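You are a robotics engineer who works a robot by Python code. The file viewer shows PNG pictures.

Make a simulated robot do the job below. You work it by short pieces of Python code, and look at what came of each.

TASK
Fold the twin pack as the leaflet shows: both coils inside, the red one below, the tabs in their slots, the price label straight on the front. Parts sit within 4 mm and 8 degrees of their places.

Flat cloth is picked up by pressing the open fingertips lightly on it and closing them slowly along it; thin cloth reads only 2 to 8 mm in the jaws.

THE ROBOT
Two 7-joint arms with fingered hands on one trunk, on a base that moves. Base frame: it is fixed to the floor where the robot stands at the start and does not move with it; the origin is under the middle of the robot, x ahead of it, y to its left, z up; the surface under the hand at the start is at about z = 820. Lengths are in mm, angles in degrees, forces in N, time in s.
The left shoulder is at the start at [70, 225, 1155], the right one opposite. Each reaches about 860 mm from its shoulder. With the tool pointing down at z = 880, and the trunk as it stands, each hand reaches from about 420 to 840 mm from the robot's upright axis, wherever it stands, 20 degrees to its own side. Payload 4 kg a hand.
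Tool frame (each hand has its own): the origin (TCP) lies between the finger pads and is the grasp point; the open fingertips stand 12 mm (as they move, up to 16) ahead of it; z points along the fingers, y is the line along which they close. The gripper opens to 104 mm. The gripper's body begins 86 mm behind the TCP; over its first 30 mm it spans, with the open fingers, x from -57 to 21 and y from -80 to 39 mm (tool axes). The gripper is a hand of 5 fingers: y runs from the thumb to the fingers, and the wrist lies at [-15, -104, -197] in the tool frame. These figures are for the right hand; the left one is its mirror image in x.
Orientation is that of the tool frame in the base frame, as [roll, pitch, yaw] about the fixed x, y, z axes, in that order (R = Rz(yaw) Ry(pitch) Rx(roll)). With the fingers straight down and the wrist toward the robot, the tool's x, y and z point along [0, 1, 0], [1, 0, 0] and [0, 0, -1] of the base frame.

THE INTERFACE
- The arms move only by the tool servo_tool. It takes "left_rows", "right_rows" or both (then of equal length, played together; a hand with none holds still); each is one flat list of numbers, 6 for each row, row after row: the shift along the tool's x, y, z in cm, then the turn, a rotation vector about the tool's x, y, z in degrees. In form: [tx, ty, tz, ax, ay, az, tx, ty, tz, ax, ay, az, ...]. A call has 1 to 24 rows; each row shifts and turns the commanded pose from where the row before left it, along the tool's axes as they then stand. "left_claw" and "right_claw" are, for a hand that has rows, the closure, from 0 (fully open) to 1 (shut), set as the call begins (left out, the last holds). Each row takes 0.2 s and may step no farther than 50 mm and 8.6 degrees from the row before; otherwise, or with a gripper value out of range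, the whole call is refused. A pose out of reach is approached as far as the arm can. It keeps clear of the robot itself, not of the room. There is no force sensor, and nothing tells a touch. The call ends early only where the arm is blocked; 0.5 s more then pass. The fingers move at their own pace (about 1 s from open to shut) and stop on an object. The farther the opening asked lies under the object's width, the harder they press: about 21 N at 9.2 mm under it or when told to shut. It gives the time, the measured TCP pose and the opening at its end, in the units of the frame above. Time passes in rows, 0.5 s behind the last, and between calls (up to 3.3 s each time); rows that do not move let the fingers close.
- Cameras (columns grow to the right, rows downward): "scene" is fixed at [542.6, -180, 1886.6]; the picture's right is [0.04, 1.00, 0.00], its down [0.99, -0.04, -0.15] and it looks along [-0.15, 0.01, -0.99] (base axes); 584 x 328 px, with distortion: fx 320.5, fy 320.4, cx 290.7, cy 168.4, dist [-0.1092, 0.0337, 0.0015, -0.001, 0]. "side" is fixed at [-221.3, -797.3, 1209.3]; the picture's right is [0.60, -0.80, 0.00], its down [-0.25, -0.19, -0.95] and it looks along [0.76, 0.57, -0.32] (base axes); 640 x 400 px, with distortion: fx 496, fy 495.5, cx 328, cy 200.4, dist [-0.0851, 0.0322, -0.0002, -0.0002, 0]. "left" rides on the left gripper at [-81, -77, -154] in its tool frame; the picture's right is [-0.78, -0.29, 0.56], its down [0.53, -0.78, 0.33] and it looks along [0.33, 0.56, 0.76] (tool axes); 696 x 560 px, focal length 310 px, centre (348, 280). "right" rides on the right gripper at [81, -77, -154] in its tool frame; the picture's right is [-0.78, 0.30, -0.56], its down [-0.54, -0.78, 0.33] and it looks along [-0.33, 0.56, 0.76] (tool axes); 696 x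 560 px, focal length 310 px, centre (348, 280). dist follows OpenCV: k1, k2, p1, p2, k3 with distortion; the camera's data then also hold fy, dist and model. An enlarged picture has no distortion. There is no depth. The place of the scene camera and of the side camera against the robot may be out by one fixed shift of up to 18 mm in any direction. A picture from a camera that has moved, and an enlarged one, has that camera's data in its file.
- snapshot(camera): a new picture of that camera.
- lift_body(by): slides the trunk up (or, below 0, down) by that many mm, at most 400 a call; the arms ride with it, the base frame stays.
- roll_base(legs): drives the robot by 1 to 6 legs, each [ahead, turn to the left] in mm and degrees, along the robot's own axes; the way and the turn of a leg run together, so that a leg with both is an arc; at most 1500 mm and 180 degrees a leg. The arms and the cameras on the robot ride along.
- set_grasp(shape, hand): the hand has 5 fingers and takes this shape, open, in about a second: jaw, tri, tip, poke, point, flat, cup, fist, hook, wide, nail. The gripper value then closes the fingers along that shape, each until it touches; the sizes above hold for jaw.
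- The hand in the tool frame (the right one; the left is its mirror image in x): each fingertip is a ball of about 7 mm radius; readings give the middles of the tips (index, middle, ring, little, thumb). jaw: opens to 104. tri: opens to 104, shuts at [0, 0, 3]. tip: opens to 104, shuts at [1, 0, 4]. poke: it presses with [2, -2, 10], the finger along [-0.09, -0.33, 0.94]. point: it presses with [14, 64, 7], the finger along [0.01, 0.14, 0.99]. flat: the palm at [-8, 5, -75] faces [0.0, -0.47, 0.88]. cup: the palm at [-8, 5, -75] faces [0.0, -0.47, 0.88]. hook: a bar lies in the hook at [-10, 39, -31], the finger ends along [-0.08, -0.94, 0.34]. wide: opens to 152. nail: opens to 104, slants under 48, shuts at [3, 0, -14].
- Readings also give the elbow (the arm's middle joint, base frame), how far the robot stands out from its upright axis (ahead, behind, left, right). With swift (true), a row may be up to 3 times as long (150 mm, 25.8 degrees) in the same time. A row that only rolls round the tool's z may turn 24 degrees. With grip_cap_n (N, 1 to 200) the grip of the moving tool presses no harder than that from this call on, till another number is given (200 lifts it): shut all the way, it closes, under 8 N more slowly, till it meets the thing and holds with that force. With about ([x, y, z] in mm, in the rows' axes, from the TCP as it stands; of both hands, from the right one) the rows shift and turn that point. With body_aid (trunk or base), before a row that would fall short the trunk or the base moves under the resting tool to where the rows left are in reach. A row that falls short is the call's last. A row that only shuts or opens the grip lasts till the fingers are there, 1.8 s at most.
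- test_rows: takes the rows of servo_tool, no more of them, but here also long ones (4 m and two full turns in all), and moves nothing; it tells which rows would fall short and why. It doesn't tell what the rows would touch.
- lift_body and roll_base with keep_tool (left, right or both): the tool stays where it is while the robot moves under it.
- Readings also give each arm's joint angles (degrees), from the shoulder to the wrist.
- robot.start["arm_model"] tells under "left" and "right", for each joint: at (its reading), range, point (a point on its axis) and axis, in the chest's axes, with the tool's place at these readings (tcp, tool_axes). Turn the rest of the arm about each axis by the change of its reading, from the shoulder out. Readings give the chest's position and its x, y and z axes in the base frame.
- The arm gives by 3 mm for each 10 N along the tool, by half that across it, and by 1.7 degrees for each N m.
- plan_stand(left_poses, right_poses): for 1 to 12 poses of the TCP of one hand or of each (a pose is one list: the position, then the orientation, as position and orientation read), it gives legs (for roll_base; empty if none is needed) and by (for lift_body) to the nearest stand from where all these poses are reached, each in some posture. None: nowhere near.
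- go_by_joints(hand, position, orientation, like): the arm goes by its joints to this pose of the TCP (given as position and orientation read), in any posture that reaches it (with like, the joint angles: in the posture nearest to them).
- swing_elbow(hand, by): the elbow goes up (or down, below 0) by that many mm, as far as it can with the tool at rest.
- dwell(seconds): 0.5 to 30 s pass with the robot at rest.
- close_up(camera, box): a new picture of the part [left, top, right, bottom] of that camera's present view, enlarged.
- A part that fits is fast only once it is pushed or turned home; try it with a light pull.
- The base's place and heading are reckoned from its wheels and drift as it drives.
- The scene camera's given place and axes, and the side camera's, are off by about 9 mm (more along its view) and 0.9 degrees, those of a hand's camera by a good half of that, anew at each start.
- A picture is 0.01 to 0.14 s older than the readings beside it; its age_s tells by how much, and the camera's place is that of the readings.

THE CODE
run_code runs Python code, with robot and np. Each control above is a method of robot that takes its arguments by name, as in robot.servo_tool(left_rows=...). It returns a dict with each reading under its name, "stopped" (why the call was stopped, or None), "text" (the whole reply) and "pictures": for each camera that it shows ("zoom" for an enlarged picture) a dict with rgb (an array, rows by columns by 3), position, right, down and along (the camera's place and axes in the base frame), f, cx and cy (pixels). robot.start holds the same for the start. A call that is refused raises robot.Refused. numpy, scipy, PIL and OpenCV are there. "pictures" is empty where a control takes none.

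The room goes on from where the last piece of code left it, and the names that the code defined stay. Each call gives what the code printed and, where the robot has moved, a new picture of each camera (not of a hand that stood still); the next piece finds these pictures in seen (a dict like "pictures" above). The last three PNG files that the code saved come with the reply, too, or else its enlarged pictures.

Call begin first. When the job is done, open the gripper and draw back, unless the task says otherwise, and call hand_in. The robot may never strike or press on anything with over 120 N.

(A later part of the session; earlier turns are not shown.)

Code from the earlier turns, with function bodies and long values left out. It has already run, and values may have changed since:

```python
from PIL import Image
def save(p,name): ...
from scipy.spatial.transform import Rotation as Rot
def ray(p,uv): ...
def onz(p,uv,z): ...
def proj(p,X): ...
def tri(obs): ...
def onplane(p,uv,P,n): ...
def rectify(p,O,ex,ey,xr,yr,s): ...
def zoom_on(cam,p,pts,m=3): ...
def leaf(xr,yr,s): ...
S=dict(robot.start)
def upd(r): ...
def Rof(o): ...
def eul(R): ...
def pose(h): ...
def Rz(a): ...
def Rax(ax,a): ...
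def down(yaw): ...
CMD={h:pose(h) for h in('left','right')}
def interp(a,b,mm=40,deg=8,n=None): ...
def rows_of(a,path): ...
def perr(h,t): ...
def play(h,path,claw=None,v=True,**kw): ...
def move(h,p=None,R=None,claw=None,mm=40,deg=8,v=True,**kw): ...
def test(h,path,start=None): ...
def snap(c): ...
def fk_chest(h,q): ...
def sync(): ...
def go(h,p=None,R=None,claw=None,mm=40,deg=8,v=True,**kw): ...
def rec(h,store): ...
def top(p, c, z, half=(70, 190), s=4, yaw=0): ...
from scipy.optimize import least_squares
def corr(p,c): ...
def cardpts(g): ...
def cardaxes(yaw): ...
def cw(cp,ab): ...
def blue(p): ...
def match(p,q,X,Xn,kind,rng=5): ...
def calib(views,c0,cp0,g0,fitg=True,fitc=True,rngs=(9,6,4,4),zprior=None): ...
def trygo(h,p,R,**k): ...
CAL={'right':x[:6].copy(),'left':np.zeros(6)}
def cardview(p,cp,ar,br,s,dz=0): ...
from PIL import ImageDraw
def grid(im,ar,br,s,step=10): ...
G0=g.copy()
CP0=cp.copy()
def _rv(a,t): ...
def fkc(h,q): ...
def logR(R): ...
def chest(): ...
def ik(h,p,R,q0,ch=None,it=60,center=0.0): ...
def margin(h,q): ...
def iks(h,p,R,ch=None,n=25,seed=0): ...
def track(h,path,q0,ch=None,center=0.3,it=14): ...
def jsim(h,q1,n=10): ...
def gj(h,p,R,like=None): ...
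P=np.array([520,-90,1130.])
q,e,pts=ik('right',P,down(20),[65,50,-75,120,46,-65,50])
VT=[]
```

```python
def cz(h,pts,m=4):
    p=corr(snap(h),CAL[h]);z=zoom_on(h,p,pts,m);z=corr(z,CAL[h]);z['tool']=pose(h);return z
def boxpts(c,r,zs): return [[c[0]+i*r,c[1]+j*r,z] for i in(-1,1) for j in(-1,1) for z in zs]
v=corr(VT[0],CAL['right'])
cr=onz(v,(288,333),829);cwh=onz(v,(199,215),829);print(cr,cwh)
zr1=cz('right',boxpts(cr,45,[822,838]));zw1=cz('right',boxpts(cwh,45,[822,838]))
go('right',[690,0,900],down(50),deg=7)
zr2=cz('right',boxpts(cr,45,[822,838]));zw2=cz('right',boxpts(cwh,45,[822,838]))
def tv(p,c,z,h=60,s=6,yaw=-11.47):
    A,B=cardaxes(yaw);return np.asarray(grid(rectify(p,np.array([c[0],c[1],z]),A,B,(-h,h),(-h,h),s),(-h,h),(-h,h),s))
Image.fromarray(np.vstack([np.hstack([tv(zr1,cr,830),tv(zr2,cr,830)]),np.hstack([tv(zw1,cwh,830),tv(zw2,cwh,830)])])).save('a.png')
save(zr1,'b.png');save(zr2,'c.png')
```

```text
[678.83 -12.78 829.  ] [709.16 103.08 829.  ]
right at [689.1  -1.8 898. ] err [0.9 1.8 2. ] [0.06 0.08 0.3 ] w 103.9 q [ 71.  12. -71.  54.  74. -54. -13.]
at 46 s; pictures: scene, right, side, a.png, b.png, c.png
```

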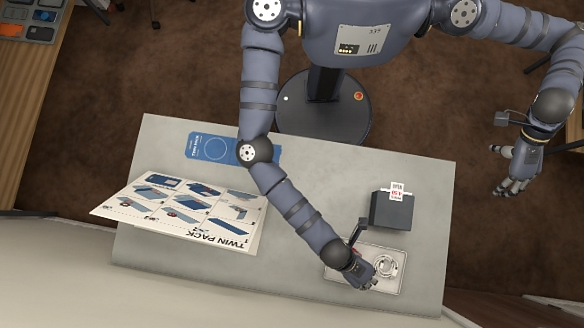

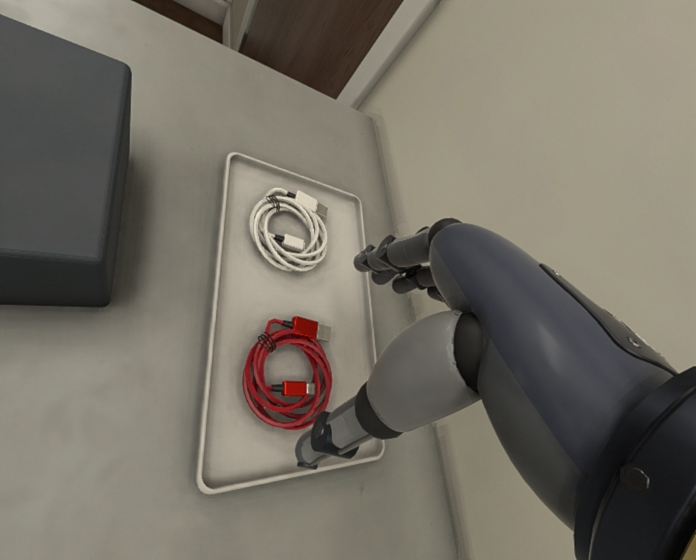

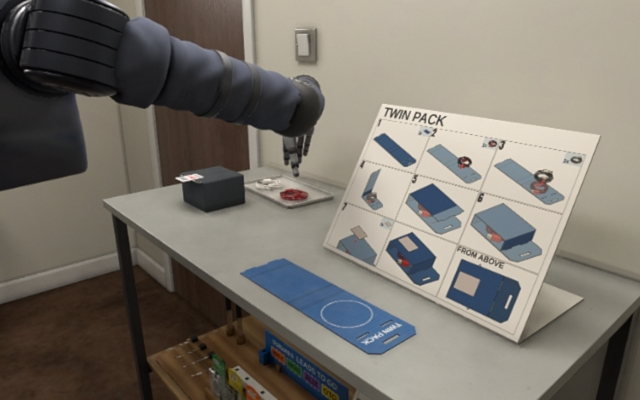

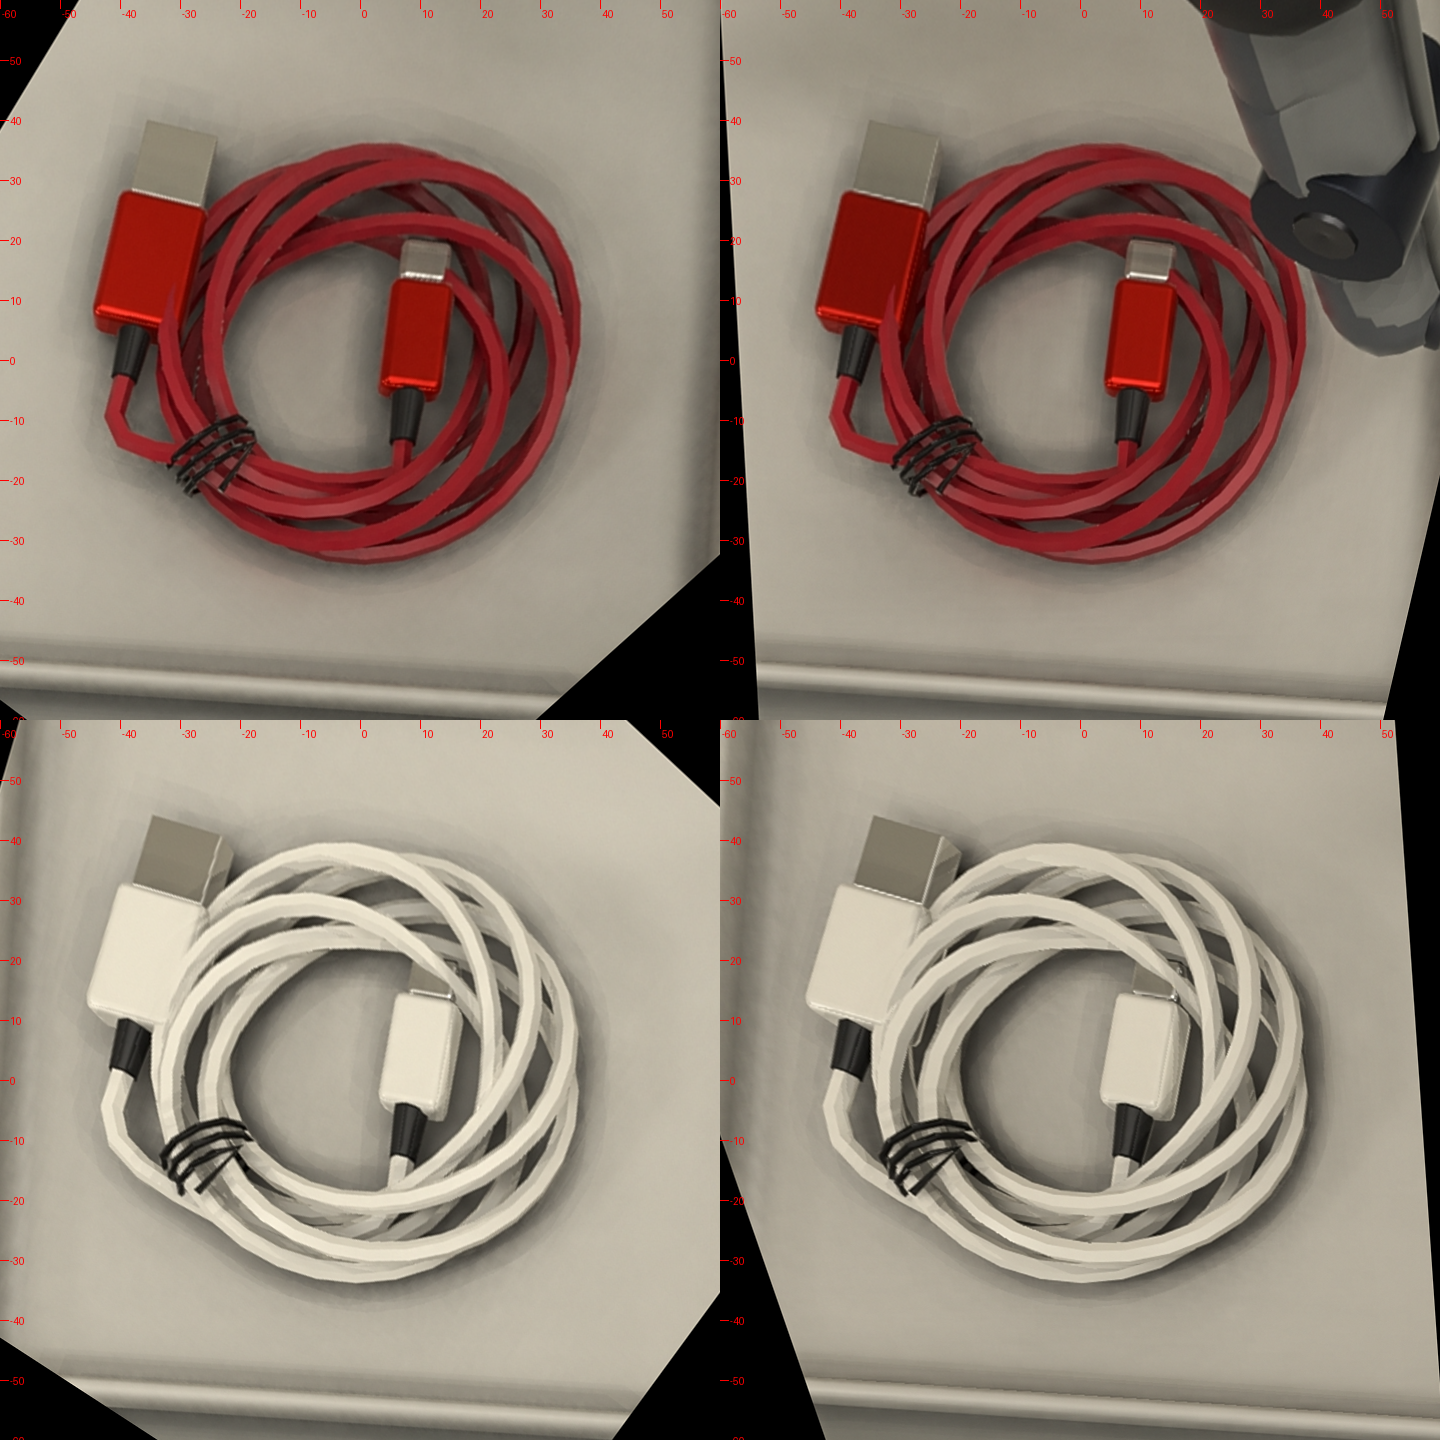

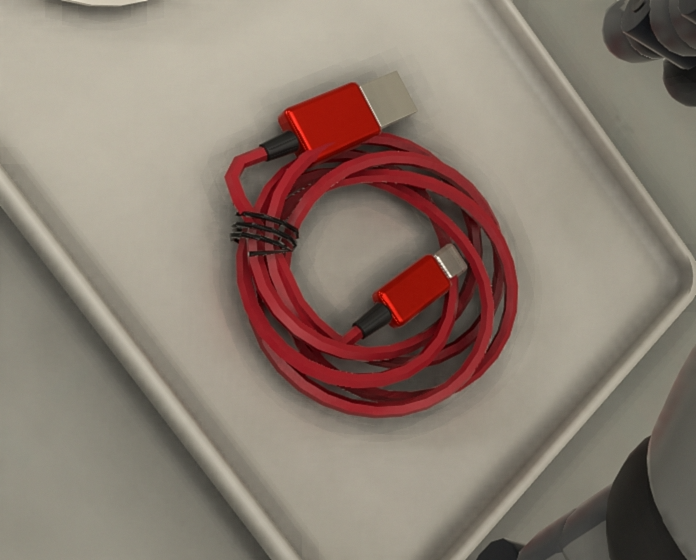

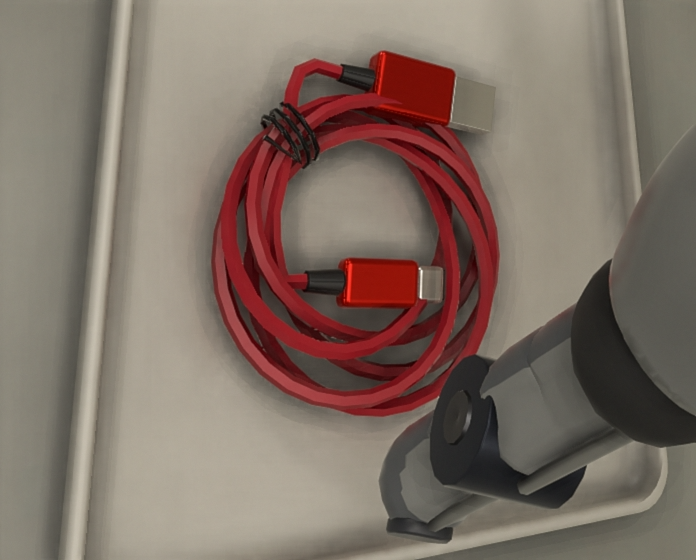

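```python
A,B=cardaxes(-11.47)
CR=cr+1.2*A+0.5*B;CW=cwh+0.6*A+2.3*B;print(CR,CW)
upd(robot.lift_body(by=-50));sync()
go('right',[CR[0],CR[1],900],down(10),deg=7)
go('right',[CR[0],CR[1],900],down(-33),deg=7)
upd(robot.set_grasp(shape='tri',hand='right'));print(S['right_fingertips'])
def claw(h,c,n=1,**kw):
    r=upd(robot.servo_tool(**{h+'_rows':[0.]*6*n,h+'_claw':float(c)},**kw));return r
for c in(0.1,0.2,0.3,0.4,0.12):
    claw('right',c);print(c,S['right_gripper_width'],S['right_fingertips'])
print(test('right',[(np.array([CR[0],CR[1],838.]),down(-33)),(np.array([CR[0],CR[1],920.]),down(-33)),(np.array([480,-130,940.]),down(20)),(np.array([340,-300,920.]),down(70)),(np.array([305,-437,900.]),down(110)),(np.array([305,-437,836.]),down(110))]))
```

```text
[679.08 -14.06 829.  ] [711.29 102.04 829.  ]
right at [680.2 -13.1 900.5] err [-1.12 -0.96 -0.5 ] [-0.18  0.48  0.1 ] w 103.9 q [ 75.  14. -76.  72.  45. -69.  49.]
right at [678.8 -14.4 898.9] err [0.28 0.34 1.1 ] [-0.02 -0.22 -0.1 ] w 103.9 q [ 76.   1. -75.  59.  34. -92.  86.]
[[8.4, 58.7, 3.5], [-8.8, 58.5, 4.8], [-24.4, -7.2, -51.9], [-35.7, -8.9, -55.5], [0.2, -58.8, 1.9]]
0.1 92.7 [[9.0, 52.3, 4.1], [-8.8, 54.2, 3.6], [-25.4, -6.6, -56.1], [-36.6, -8.6, -61.8], [0.7, -55.2, 2.4]]
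0.2 82.7 [[9.1, 49.2, 4.2], [-8.6, 47.6, 3.3], [-25.4, -6.6, -56.1], [-36.6, -8.6, -61.8], [-0.4, -49.1, 3.1]]
0.3 71.7 [[9.2, 42.6, 3.2], [-9.2, 42.9, 3.3], [-24.6, -6.8, -54.8], [-35.6, -8.2, -61.4], [-0.4, -42.9, 3.1]]
0.4 60.4 [[9.8, 38.2, 3.9], [-9.4, 37.5, 4.5], [-24.6, -7.1, -55.9], [-36.4, -8.9, -61.6], [-0.3, -36.8, 2.9]]
0.12 91.5 [[9.1, 53.0, 4.2], [-9.1, 53.4, 4.7], [-24.7, -7.3, -54.7], [-35.9, -8.5, -61.9], [0.2, -53.8, 3.0]]
every row is in reach
right fingertips at the last pose, as now bent (base frame): [[280.0, -391.0, 833.0], [297.0, -385.0, 833.0], [333.0, -436.0, 892.0], [344.0, -433.0, 899.0], [326.0, -489.0, 834.0]]
at 56 s; pictures: scene, right, left, side
```

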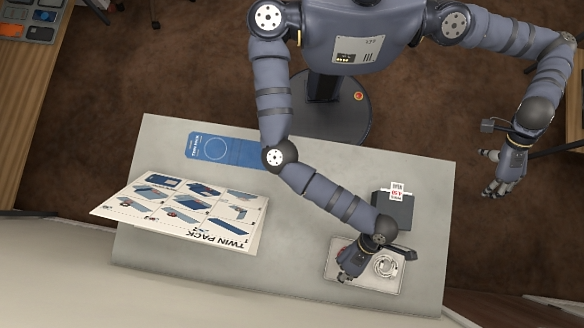

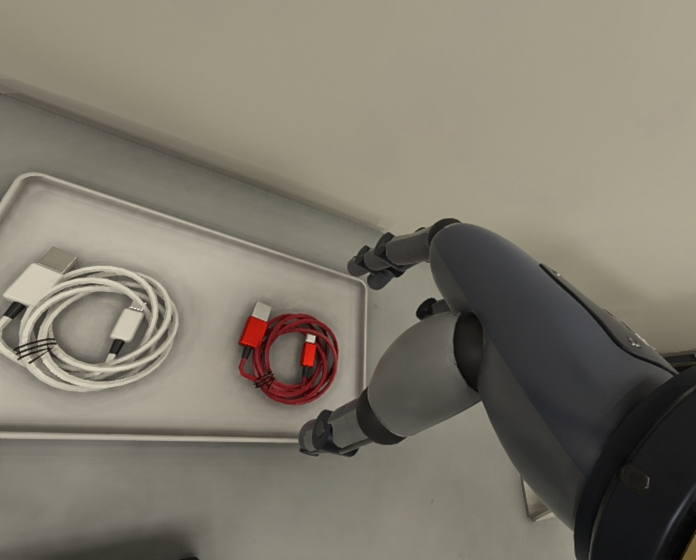

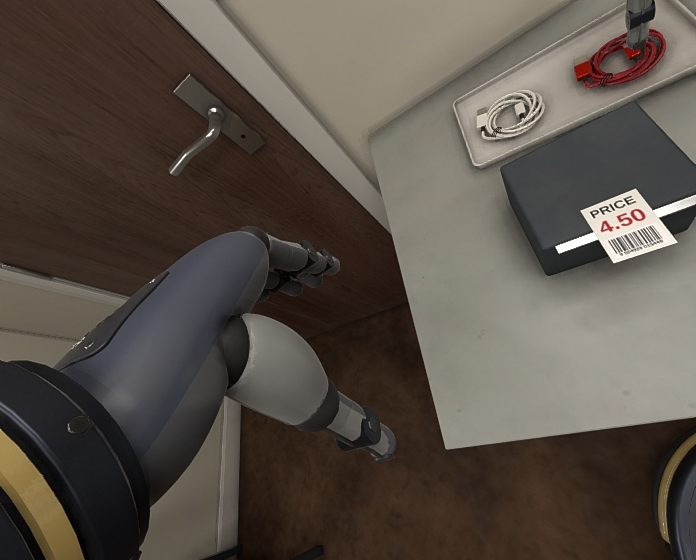

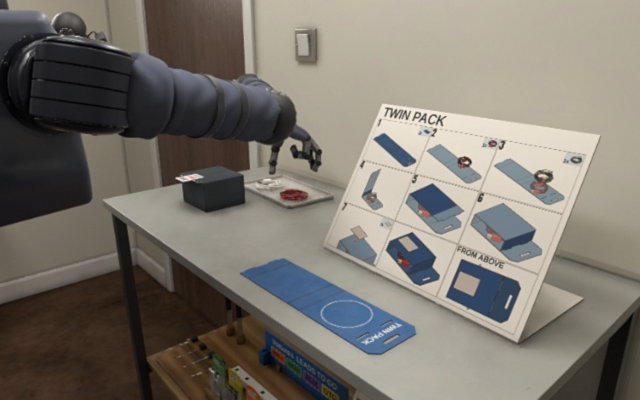

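```python
def settle(h,t=None,n=2,tol=0.4):
    # trim the command so that the measured pose meets the target (free air only)
    t=t or CMD[h]
    for i in range(n):
        e=perr(h,t)
        if np.linalg.norm(e[0])<tol and np.linalg.norm(e[1])<0.3:break
        play(h,[(CMD[h][0]+e[0],Rot.from_rotvec(np.radians(e[1])).as_matrix()@CMD[h][1])],v=False)
    e=perr(h,t);print('settled',h,pose(h)[0],e[0],e[1])
go('right',[CR[0],CR[1],858],down(-43),claw=0.18,mm=15,deg=5)
z=cz('right',boxpts(CR,60,[822,850]));save(z,'a.png')
Image.fromarray(tv(z,CR,829,65)).save('b.png')
r=robot.close_up(camera='side',box=[250,150,350,215]); save(r['pictures']['zoom'],'c.png')
```

```text
right at [679.  -13.9 856.9] err [ 0.08 -0.16  1.1 ] [-0.01  0.28 -0.3 ] w 83.7 q [ 75.  -3. -82.  50.  36. -91.  96.]
at 57 s; pictures: scene, right, side, a.png, b.png, c.png
```

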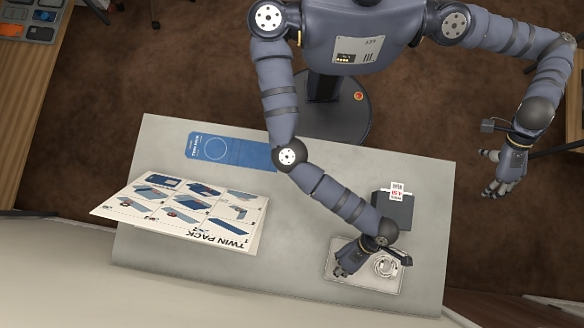

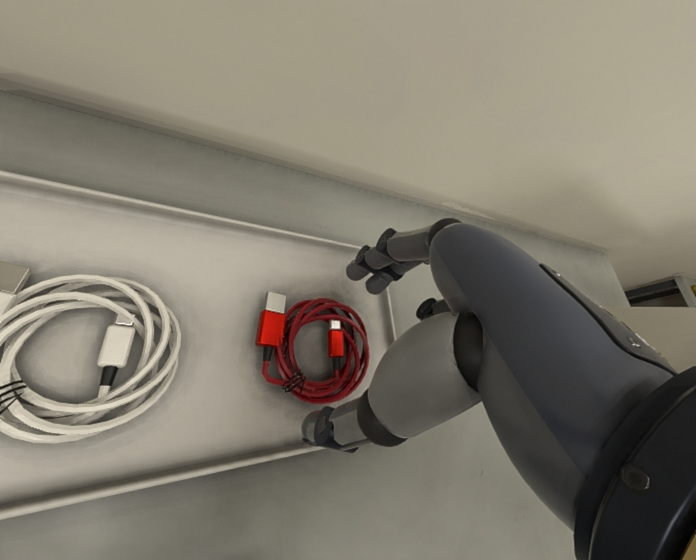

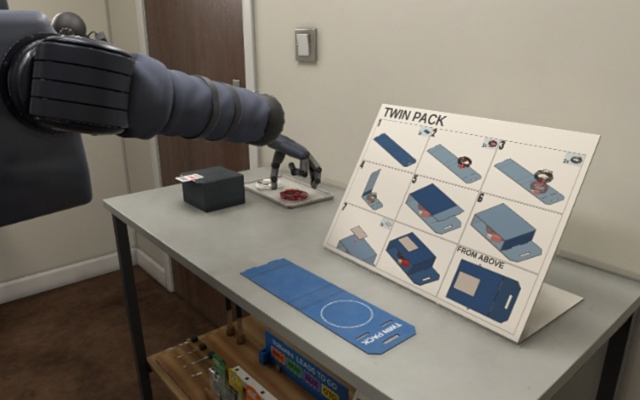

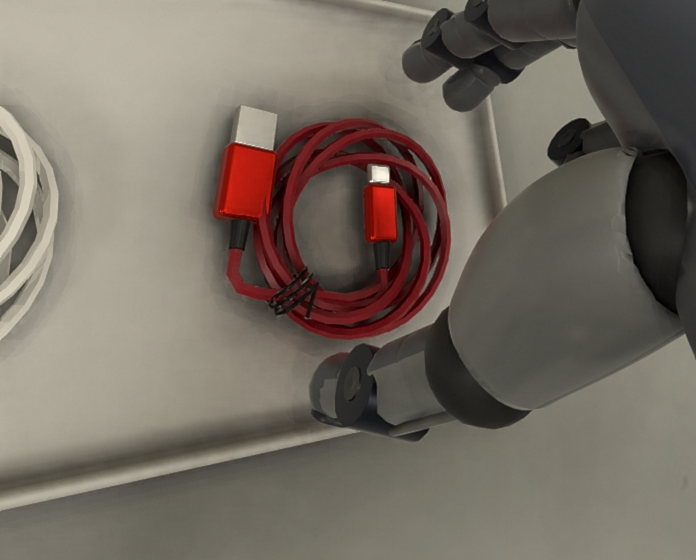

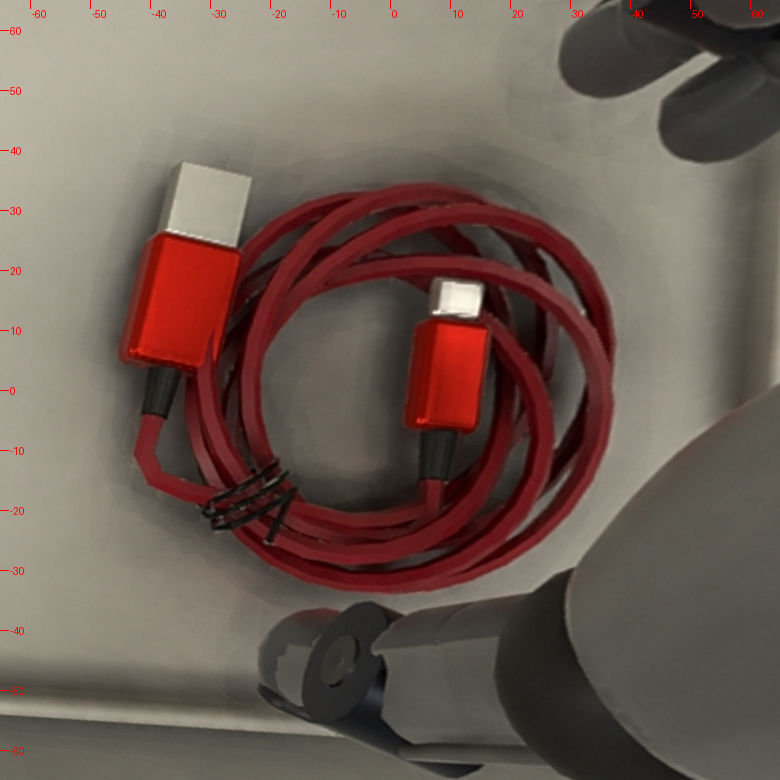

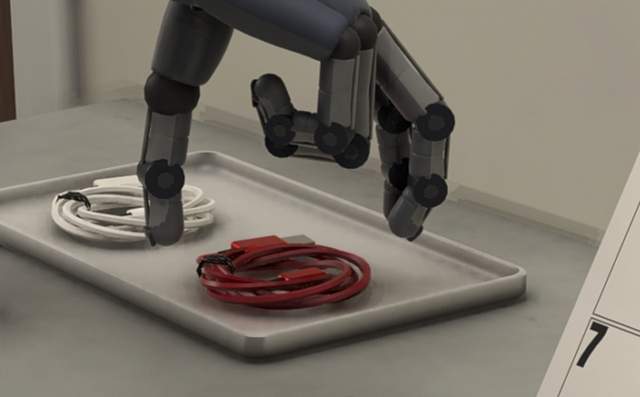

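```python
CR=CR+0.8*A
go('right',[CR[0],CR[1],842],mm=8)
go('right',[CR[0],CR[1],835.5],mm=4);print(S['right_fingertips'])
claw('right',1.0,n=8,grip_cap_n=7);print(S['right_gripper_width'],S['right_fingertips'],pose('right')[0])
PG=pose('right')
go('right',[CR[0],CR[1],860],mm=6)
print(S['right_fingertips'])
r=robot.close_up(camera='side',box=[250,150,350,215]); save(r['pictures']['zoom'],'c.png')
z=cz('right',boxpts(CR,60,[845,870]));save(z,'a.png')
```

```text
right at [678.  -14.4 841. ] err [ 0.92 -0.44  1.  ] [ 0.06  0.21 -0.3 ] w 83.6 q [ 75.  -3. -86.  49.  39. -88.  98.]
right at [679.8 -15.2 835.7] err [-0.88  0.36 -0.2 ] [-0.01  0.28 -0.3 ] w 83.5 q [ 75.  -3. -86.  48.  38. -88.  98.]
[[9.2, 50.0, 3.9], [-8.9, 49.4, 4.9], [-24.7, -7.2, -54.5], [-36.4, -8.5, -61.6], [0.1, -49.6, 3.6]]
64.7 [[9.1, 38.2, 3.3], [-9.6, 38.9, 3.5], [-25.5, -5.6, -65.1], [-37.0, -6.1, -69.7], [-0.3, -41.4, 3.0]] [679.7 -15.2 835.5]
right at [679.8 -14.4 859.7] err [-0.88 -0.44  0.3 ] [ 0.06  0.21 -0.3 ] w 64.7 q [ 77.  -3. -84.  51.  39. -90.  97.]
[[9.1, 38.2, 3.3], [-9.6, 38.9, 3.5], [-24.9, -4.1, -66.0], [-37.0, -6.1, -69.7], [-0.3, -41.4, 3.0]]
at 62 s; pictures: scene, right, side, c.png, a.png
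```

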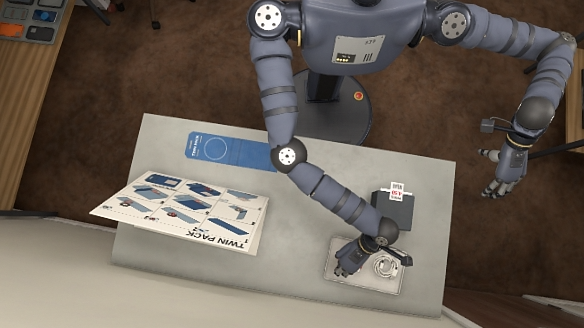

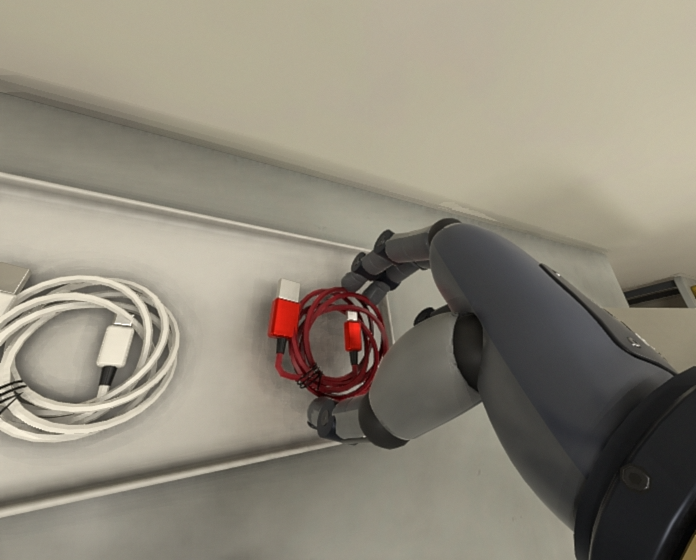

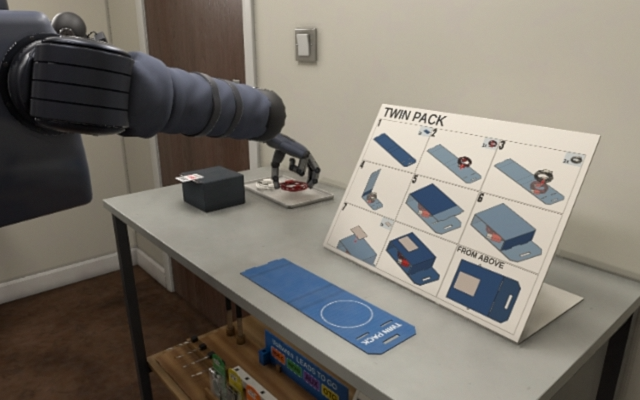

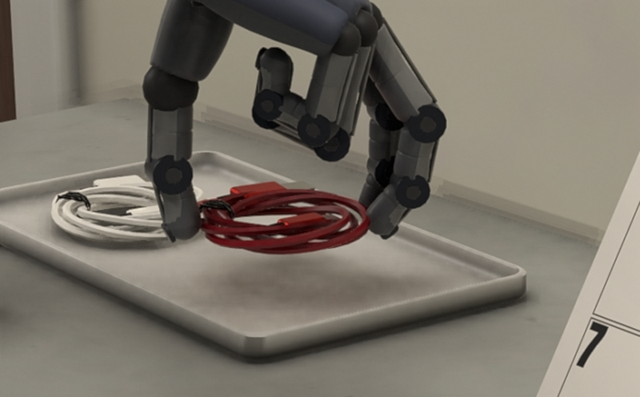

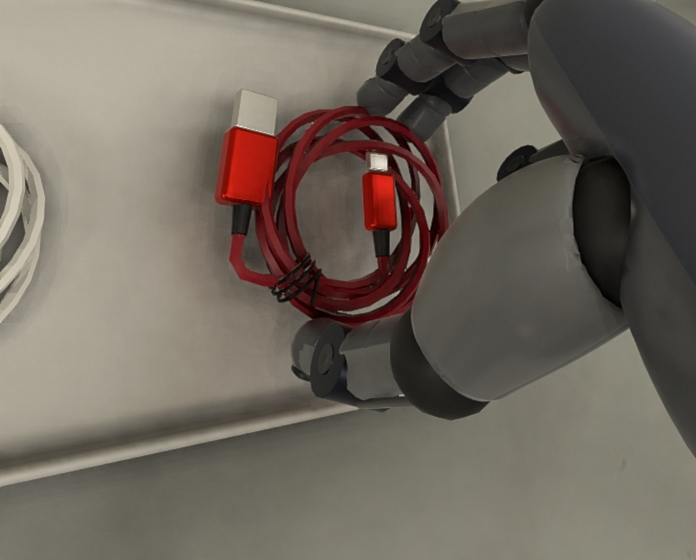

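```python
RING=cw(CP0,[53,0])[0];print(RING)
go('right',[CR[0]-20,CR[1]-20,900],down(-30),mm=15,deg=5)
upd(robot.lift_body(by=50));sync()
way=[(np.array([500,-130,940.]),down(15)),(np.array([360,-310,920.]),down(65)),(np.array([RING[0],RING[1],890.]),down(100))]
print(test('right',way+[(np.array([RING[0],RING[1],835.]),down(100))]))
for P,R in way: go('right',P,R,mm=25,deg=5);print(S['right_elbow'])
```

```text
[ 305.06 -437.06  820.72]
right at [659.4 -34.3 899.4] err [-0.48 -0.54  0.6 ] [ 0.26 -0.15 -0.2 ] w 64.7 q [ 80.   9. -84.  70.  42. -91.  90.]
every row is in reach
right fingertips at the last pose, as now bent (base frame): [[290.0, -399.0, 831.0], [308.0, -396.0, 831.0], [331.0, -436.0, 901.0], [343.0, -435.0, 906.0], [312.0, -478.0, 832.0]]
right at [ 499.7 -129.1  940.9] err [ 0.3 -0.9 -0.9] [-0.1   0.39  0.1 ] w 64.7 q [ 76.  49. -87. 123.  45. -70.  65.]
[292.6, -465.5, 1150.6]
right at [ 359.8 -309.6  918.7] err [ 0.2 -0.4  1.3] [-0.04 -0.09 -0.1 ] w 64.7 q [ 72.  94. -91. 125. 107. -45. -46.]
[67.9, -556.8, 1205.8]
right at [ 305.3 -436.9  889.5] err [-0.24 -0.16  0.5 ] [-0.06 -0.21 -0.3 ] w 64.7 q [  69.   96.  -92.  103.  126.  -73. -106.]
[52.9, -554.5, 1208.5]
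at 72 s; pictures: scene, right, left, side
```

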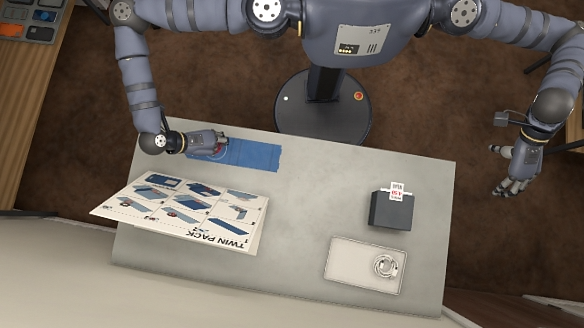

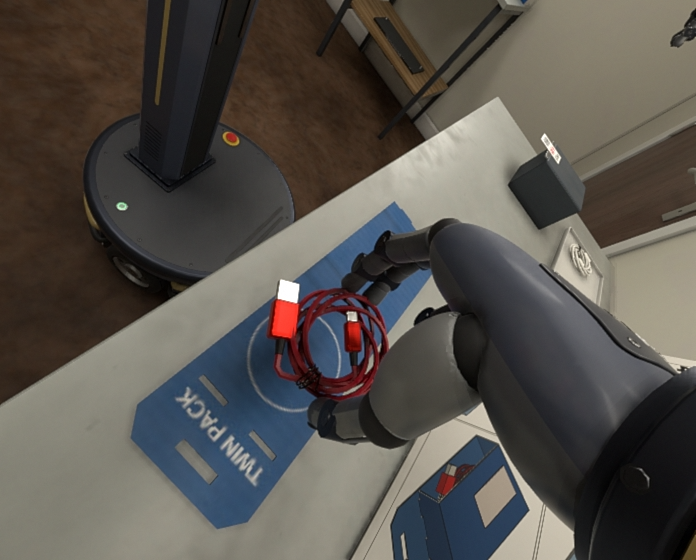

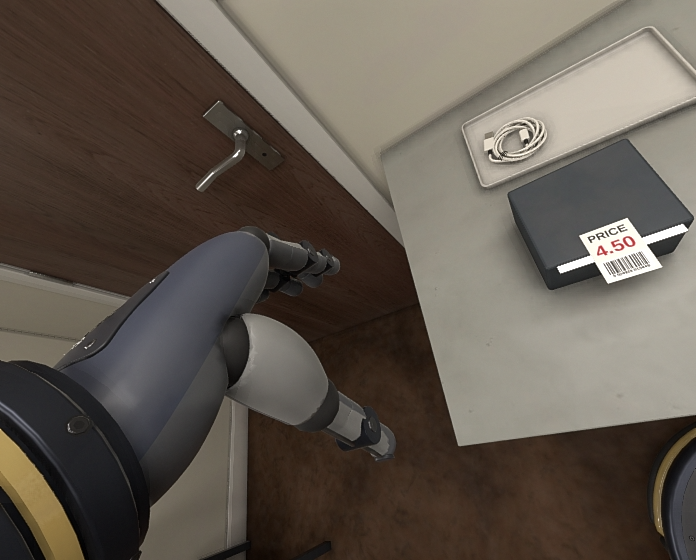

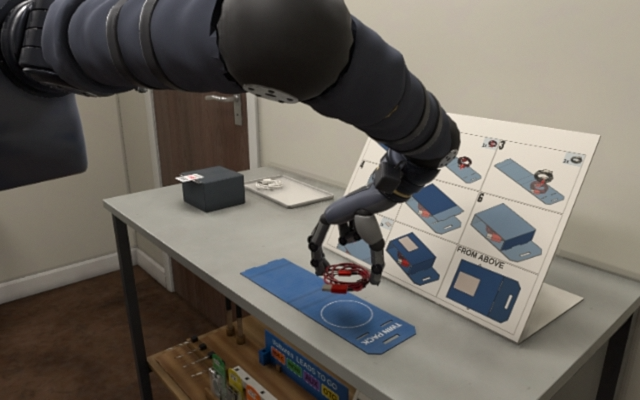

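```python
def loc(h,cp0,z=None,v=None):
    v=v or snap(h)
    x,s=calib([v],CAL[h],np.array(cp0,float),G0,fitg=False,fitc=False,zprior=(cp0[2] if z is None else z,0.1));return x[6:10]
print(loc('right',CP0),CP0)
go('right',[RING[0],RING[1]+1,841],down(100),mm=10)
cpn=loc('right',CP0);print(cpn)
z=cz('right',boxpts(RING,58,[820,845]))
def ringview(z,cpn,zc,name):
    im=cardview(z,cpn,(-7,113),(-60,60),7,dz=zc-cpn[2]);I=grid(im,(-60,60),(-60,60),7);d=ImageDraw.Draw(I)
    d.ellipse([420-35*7,420-35*7,420+35*7,420+35*7],outline=(0,255,0));d.line([420,400,420,440],fill=(0,255,0));d.line([400,420,440,420],fill=(0,255,0))
    for a,b in((6,-51.6),(-6,52)):d.ellipse([420+a*7-4,420-b*7-4,420+a*7+4,420-b*7+4],outline=(255,255,0))
    I.save(name)
ringview(z,cpn,pose('right')[0][2]-6.5,'a.png')
r=robot.close_up(camera='side',box=[295,275,405,345]); save(r['pictures']['zoom'],'c.png')
```

```text
n [67] rms px 0.16780805665414317
[ 316.3  -384.8   820.7   -11.31] [ 315.6  -385.12  820.72  -11.47]
right at [ 305.3 -436.7  842.5] err [-0.24  0.64 -1.5 ] [-0.31  0.05 -0.1 ] w 64.9 q [  65.   92.  -96.  100.  126.  -67. -111.]
n [37] rms px 0.08102556969757482
[ 315.27 -384.62  820.71  -11.37]
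at 74 s; pictures: scene, right, side, a.png, c.png
```

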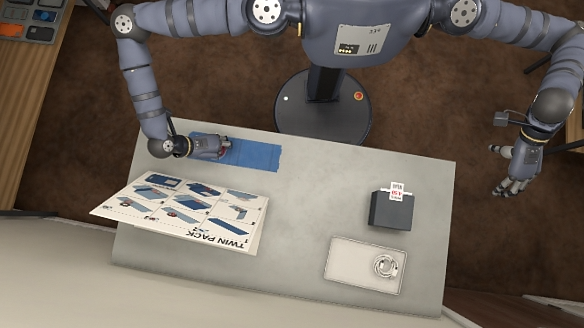

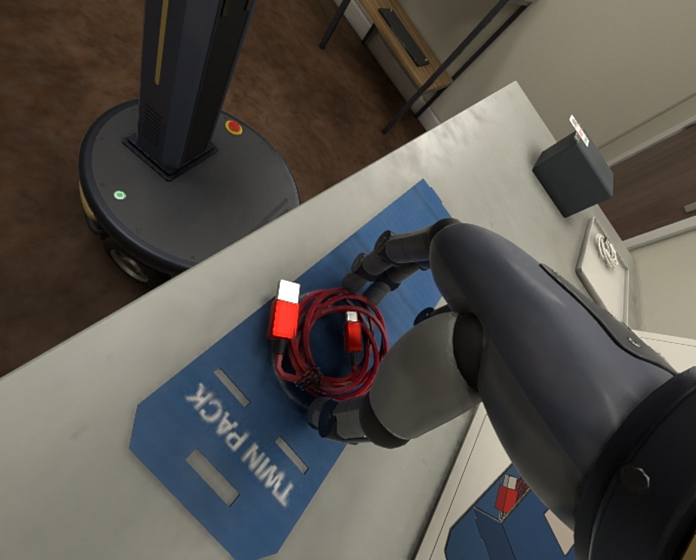

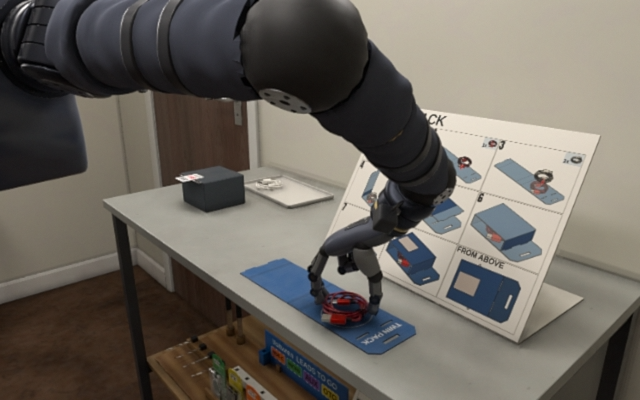

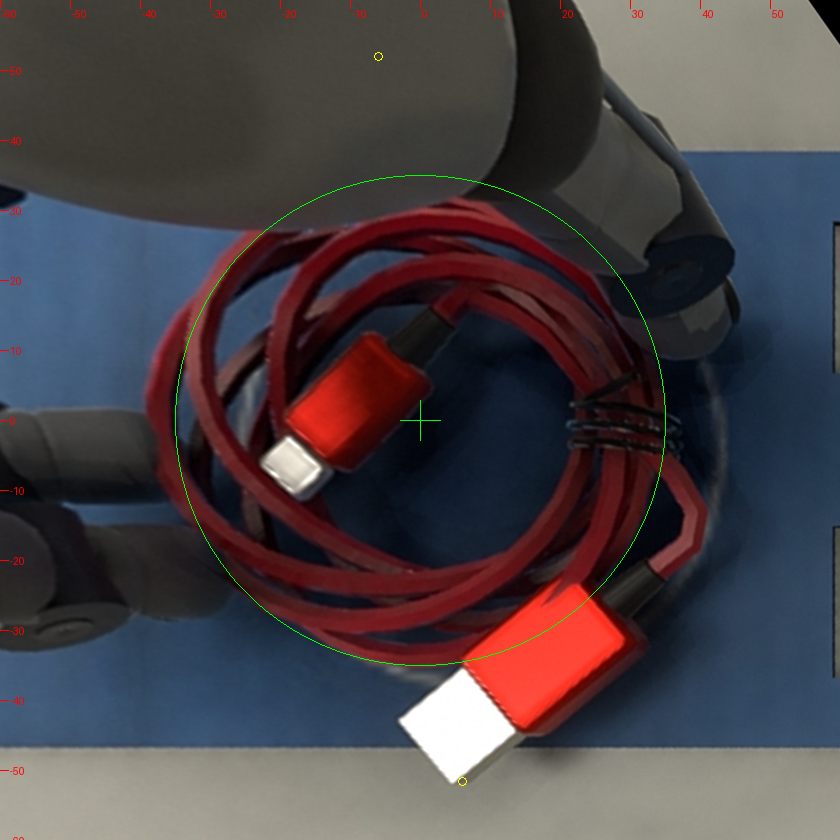

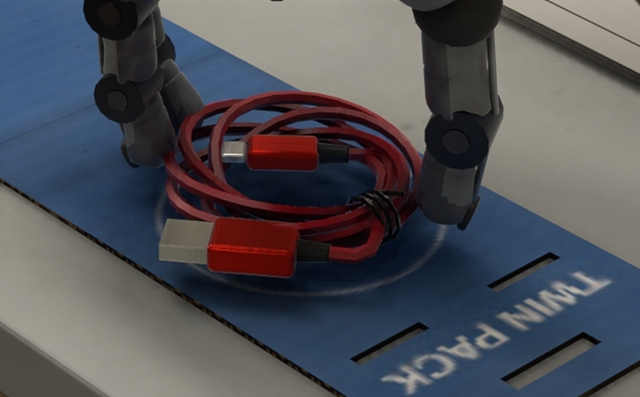

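```python
P=CMD['right'][0]+0.8*A
go('right',[P[0],P[1],835],mm=3);print(S['right_fingertips'])
r=robot.close_up(camera='side',box=[295,275,405,345]); save(r['pictures']['zoom'],'a.png')
go('right',[P[0],P[1],832],mm=2);print(S['right_fingertips'])
r=robot.close_up(camera='side',box=[295,275,405,345]); save(r['pictures']['zoom'],'b.png')
```

```text
right at [ 304.6 -436.9  834.9] err [0.3  0.05 0.1 ] [-0.21  0.06 -0.1 ] w 64.9 q [  64.   92.  -97.   99.  127.  -66. -112.]
[[8.4, 38.5, 4.2], [-9.6, 38.9, 3.5], [-24.9, -4.1, -66.0], [-37.2, -4.7, -71.0], [-0.2, -42.7, 2.6]]
right at [ 305.5 -435.3  832.9] err [-0.6  -1.55 -0.9 ] [-0.23  0.16 -0.1 ] w 64.9 q [  64.   92.  -97.   99.  127.  -66. -112.]
[[8.4, 38.5, 4.2], [-9.6, 38.9, 3.5], [-24.9, -4.1, -66.0], [-37.2, -4.7, -71.0], [-0.2, -42.7, 2.6]]
at 75 s; pictures: scene, right, side, a.png, b.png
```

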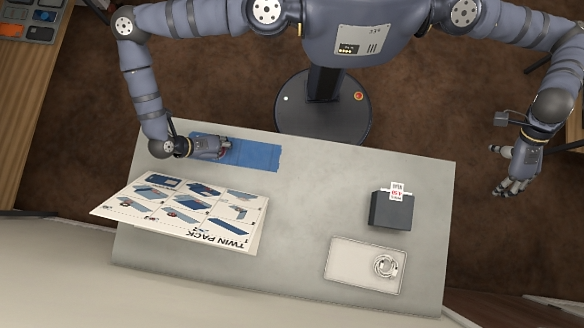

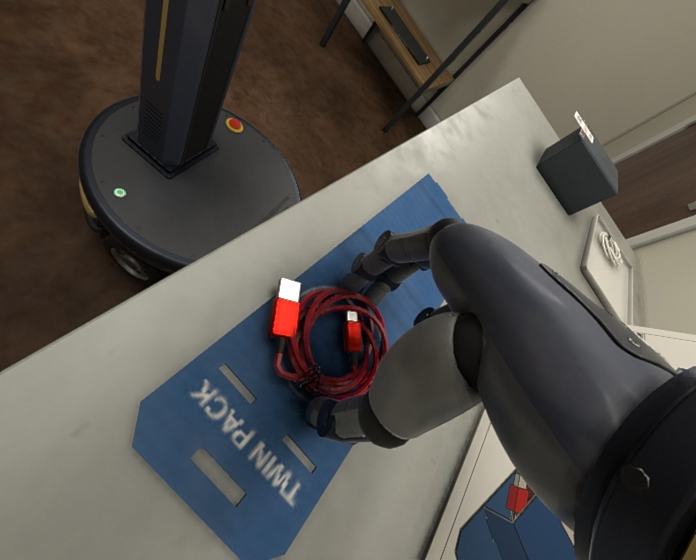

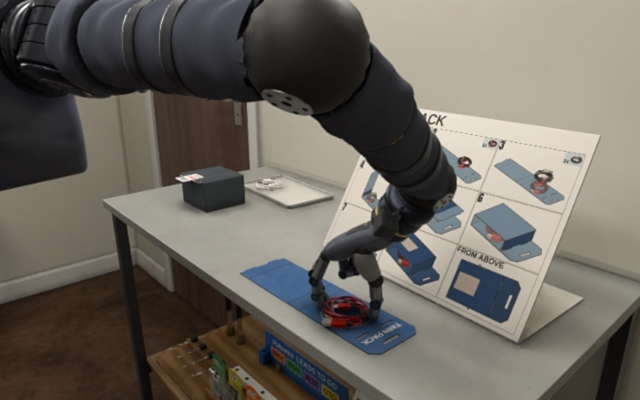

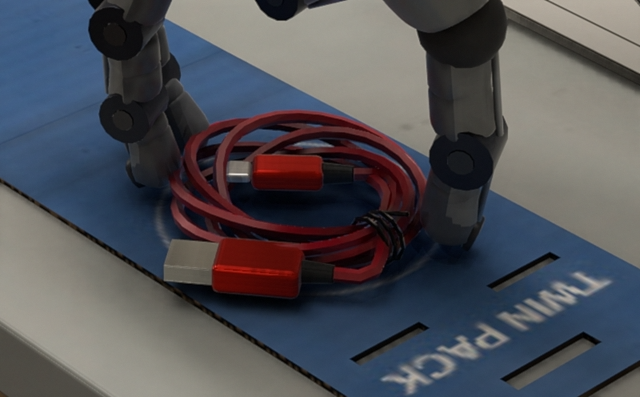

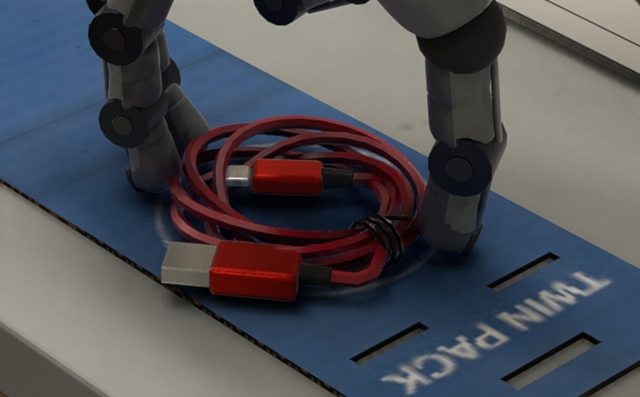

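```python
go('right',[P[0],P[1],833.3],mm=2)
claw('right',0.30,n=3);claw('right',0.16,n=3);print(S['right_gripper_width'])
go('right',[P[0],P[1],880],mm=10)
cpn=loc('right',CP0);print(cpn)
z=cz('right',boxpts(RING,58,[820,835]));ringview(z,cpn,827.5,'a.png')
go('right',[360,-310,920],down(65),mm=30,deg=6)
go('right',[500,-130,940],down(20),mm=30,deg=6)
r=robot.close_up(camera='scene',box=[175,122,265,178]); save(r['pictures']['zoom'],'b.png')
r=robot.close_up(camera='side',box=[295,275,405,345]); save(r['pictures']['zoom'],'c.png')
```

```text
right at [ 305.4 -435.3  833.2] err [-0.5  -1.55  0.1 ] [-0.23  0.16 -0.2 ] w 64.9 q [  64.   92.  -97.   99.  127.  -66. -112.]
87.2
right at [ 304.7 -435.8  880.2] err [ 0.2  -1.05 -0.2 ] [-0.02  0.1  -0.1 ] w 87.2 q [  67.   96.  -92.  103.  126.  -72. -107.]
n [53] rms px 0.1170641587671228
[ 315.68 -384.68  820.71  -11.34]
right at [ 360.8 -308.5  922.1] err [-0.8 -1.5 -2.1] [-0.08 -0.18  0.1 ] w 87.2 q [ 66.  94. -84. 125. 107. -45. -46.]
right at [ 499.6 -129.7  941.1] err [ 0.4 -0.3 -1.1] [-0.33  0.31 -0.1 ] w 87.2 q [ 71.  50. -81. 122.  46. -68.  56.]
at 84 s; pictures: scene, right, side, a.png, b.png, c.png
```

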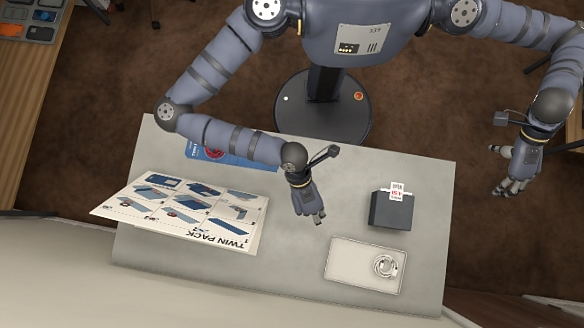

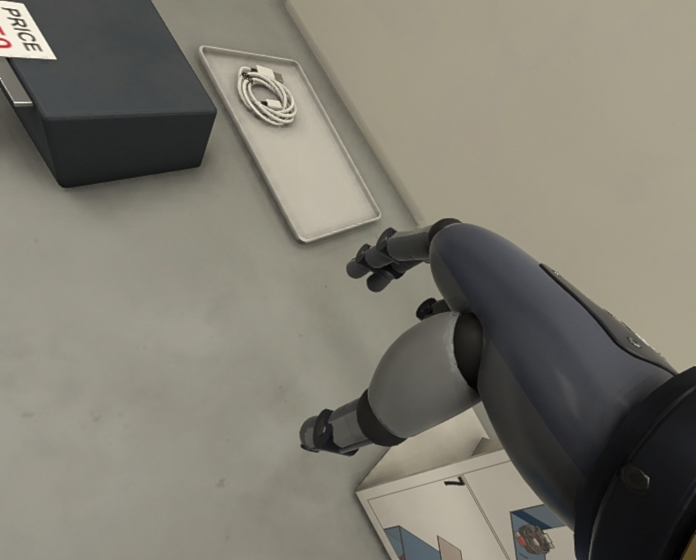

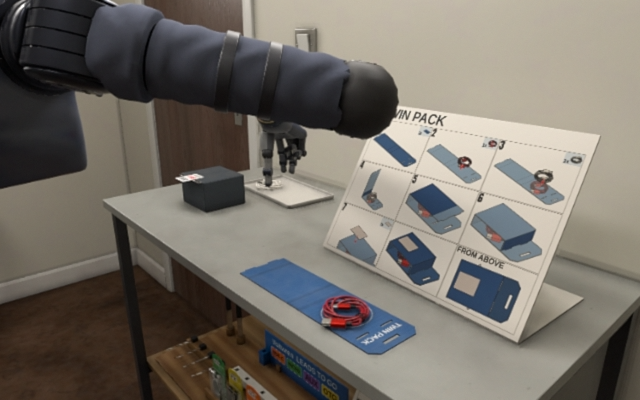

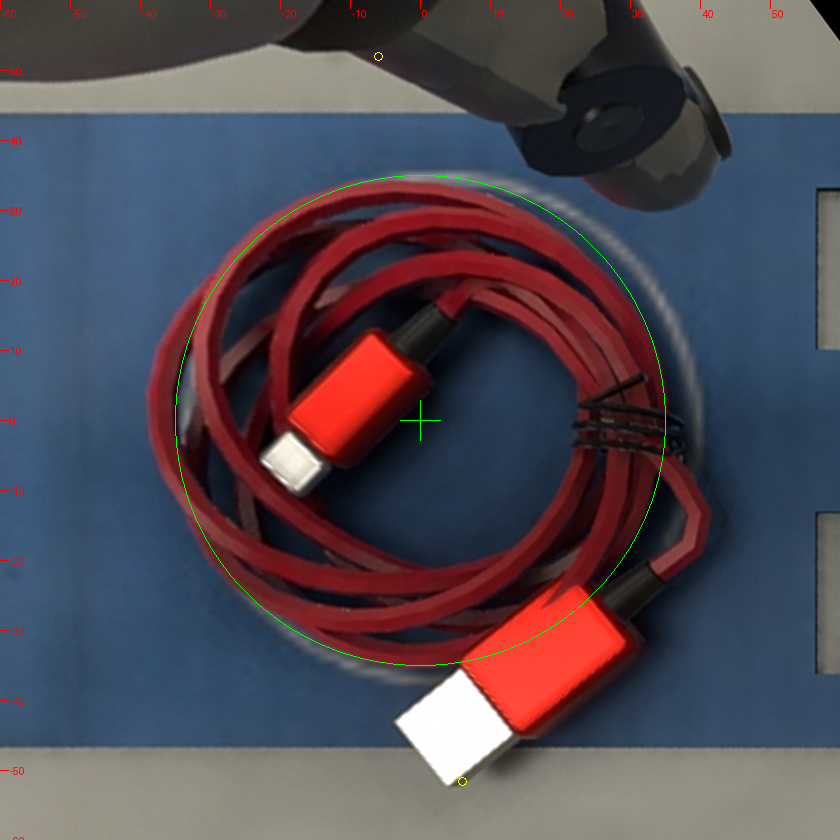

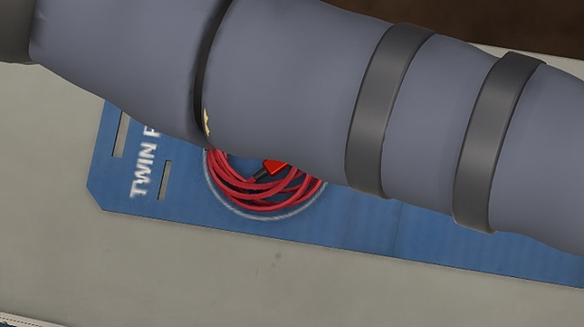

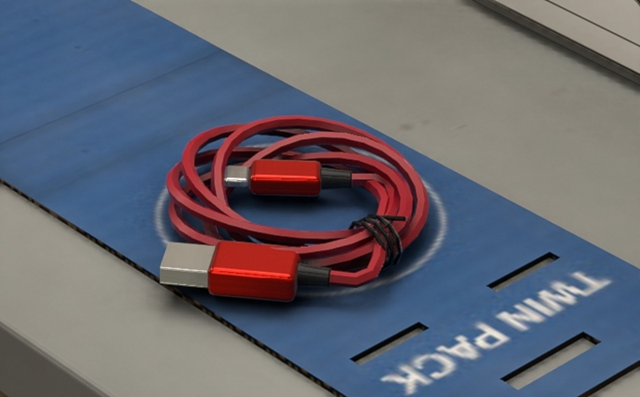

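```python
zred=z;cpred=cpn.copy()
go('right',[660,0,930],down(20),mm=30,deg=6)
def fixcal(cam,box,cp,c0=np.zeros(6)):
    # shift of a fixed camera so that it sees the card at cp
    z=robot.close_up(camera=cam,box=box)['pictures']['zoom'];c=np.array(c0,float)
    cpn=cardpts(G0);X=cw(cp,cpn[:,:2]);Xn=cw(cp,cpn[:,:2]+cpn[:,2:4])
    for rng in(14,8,5,4):
        m=match(z,corr(z,c),X,Xn,cpn[:,4],rng)
        f=lambda c:np.r_[((proj(corr(z,c),X[m[:,0].astype(int)])-m[:,1:3])*m[:,3:5]).sum(1)/0.4,c/np.array([8,8,12,.6,.6,.6])]
        s=least_squares(f,c,loss='soft_l1');c=s.x
    print(cam,len(m),np.sqrt(np.mean(s.fun[:len(m)]**2))*.4,c);return c
zs=robot.close_up(camera='scene',box=[175,115,295,185])['pictures']['zoom']
zd=robot.close_up(camera='side',box=[230,245,430,365])['pictures']['zoom']
def overlay(z,pts,name=None,col=(255,255,0)):
    I=Image.fromarray(np.asarray(z['rgb']));d=ImageDraw.Draw(I)
    for u,v in proj(z,pts):d.ellipse([u-1,v-1,u+1,v+1],fill=col)
    if name:I.save(name)
    return I
X=cw(CP0,cardpts(G0)[:,:2])
overlay(zs,X,'a.png');overlay(zd,X,'b.png')
```

```text
right at [658.5   1.6 932.5] err [ 1.5 -1.6 -2.5] [-0.09 -0.03 -0.3 ] w 87.2 q [ 76.  17. -82.  75.  52. -62.  43.]
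at 86 s; pictures: scene, right, side, a.png, b.png
```

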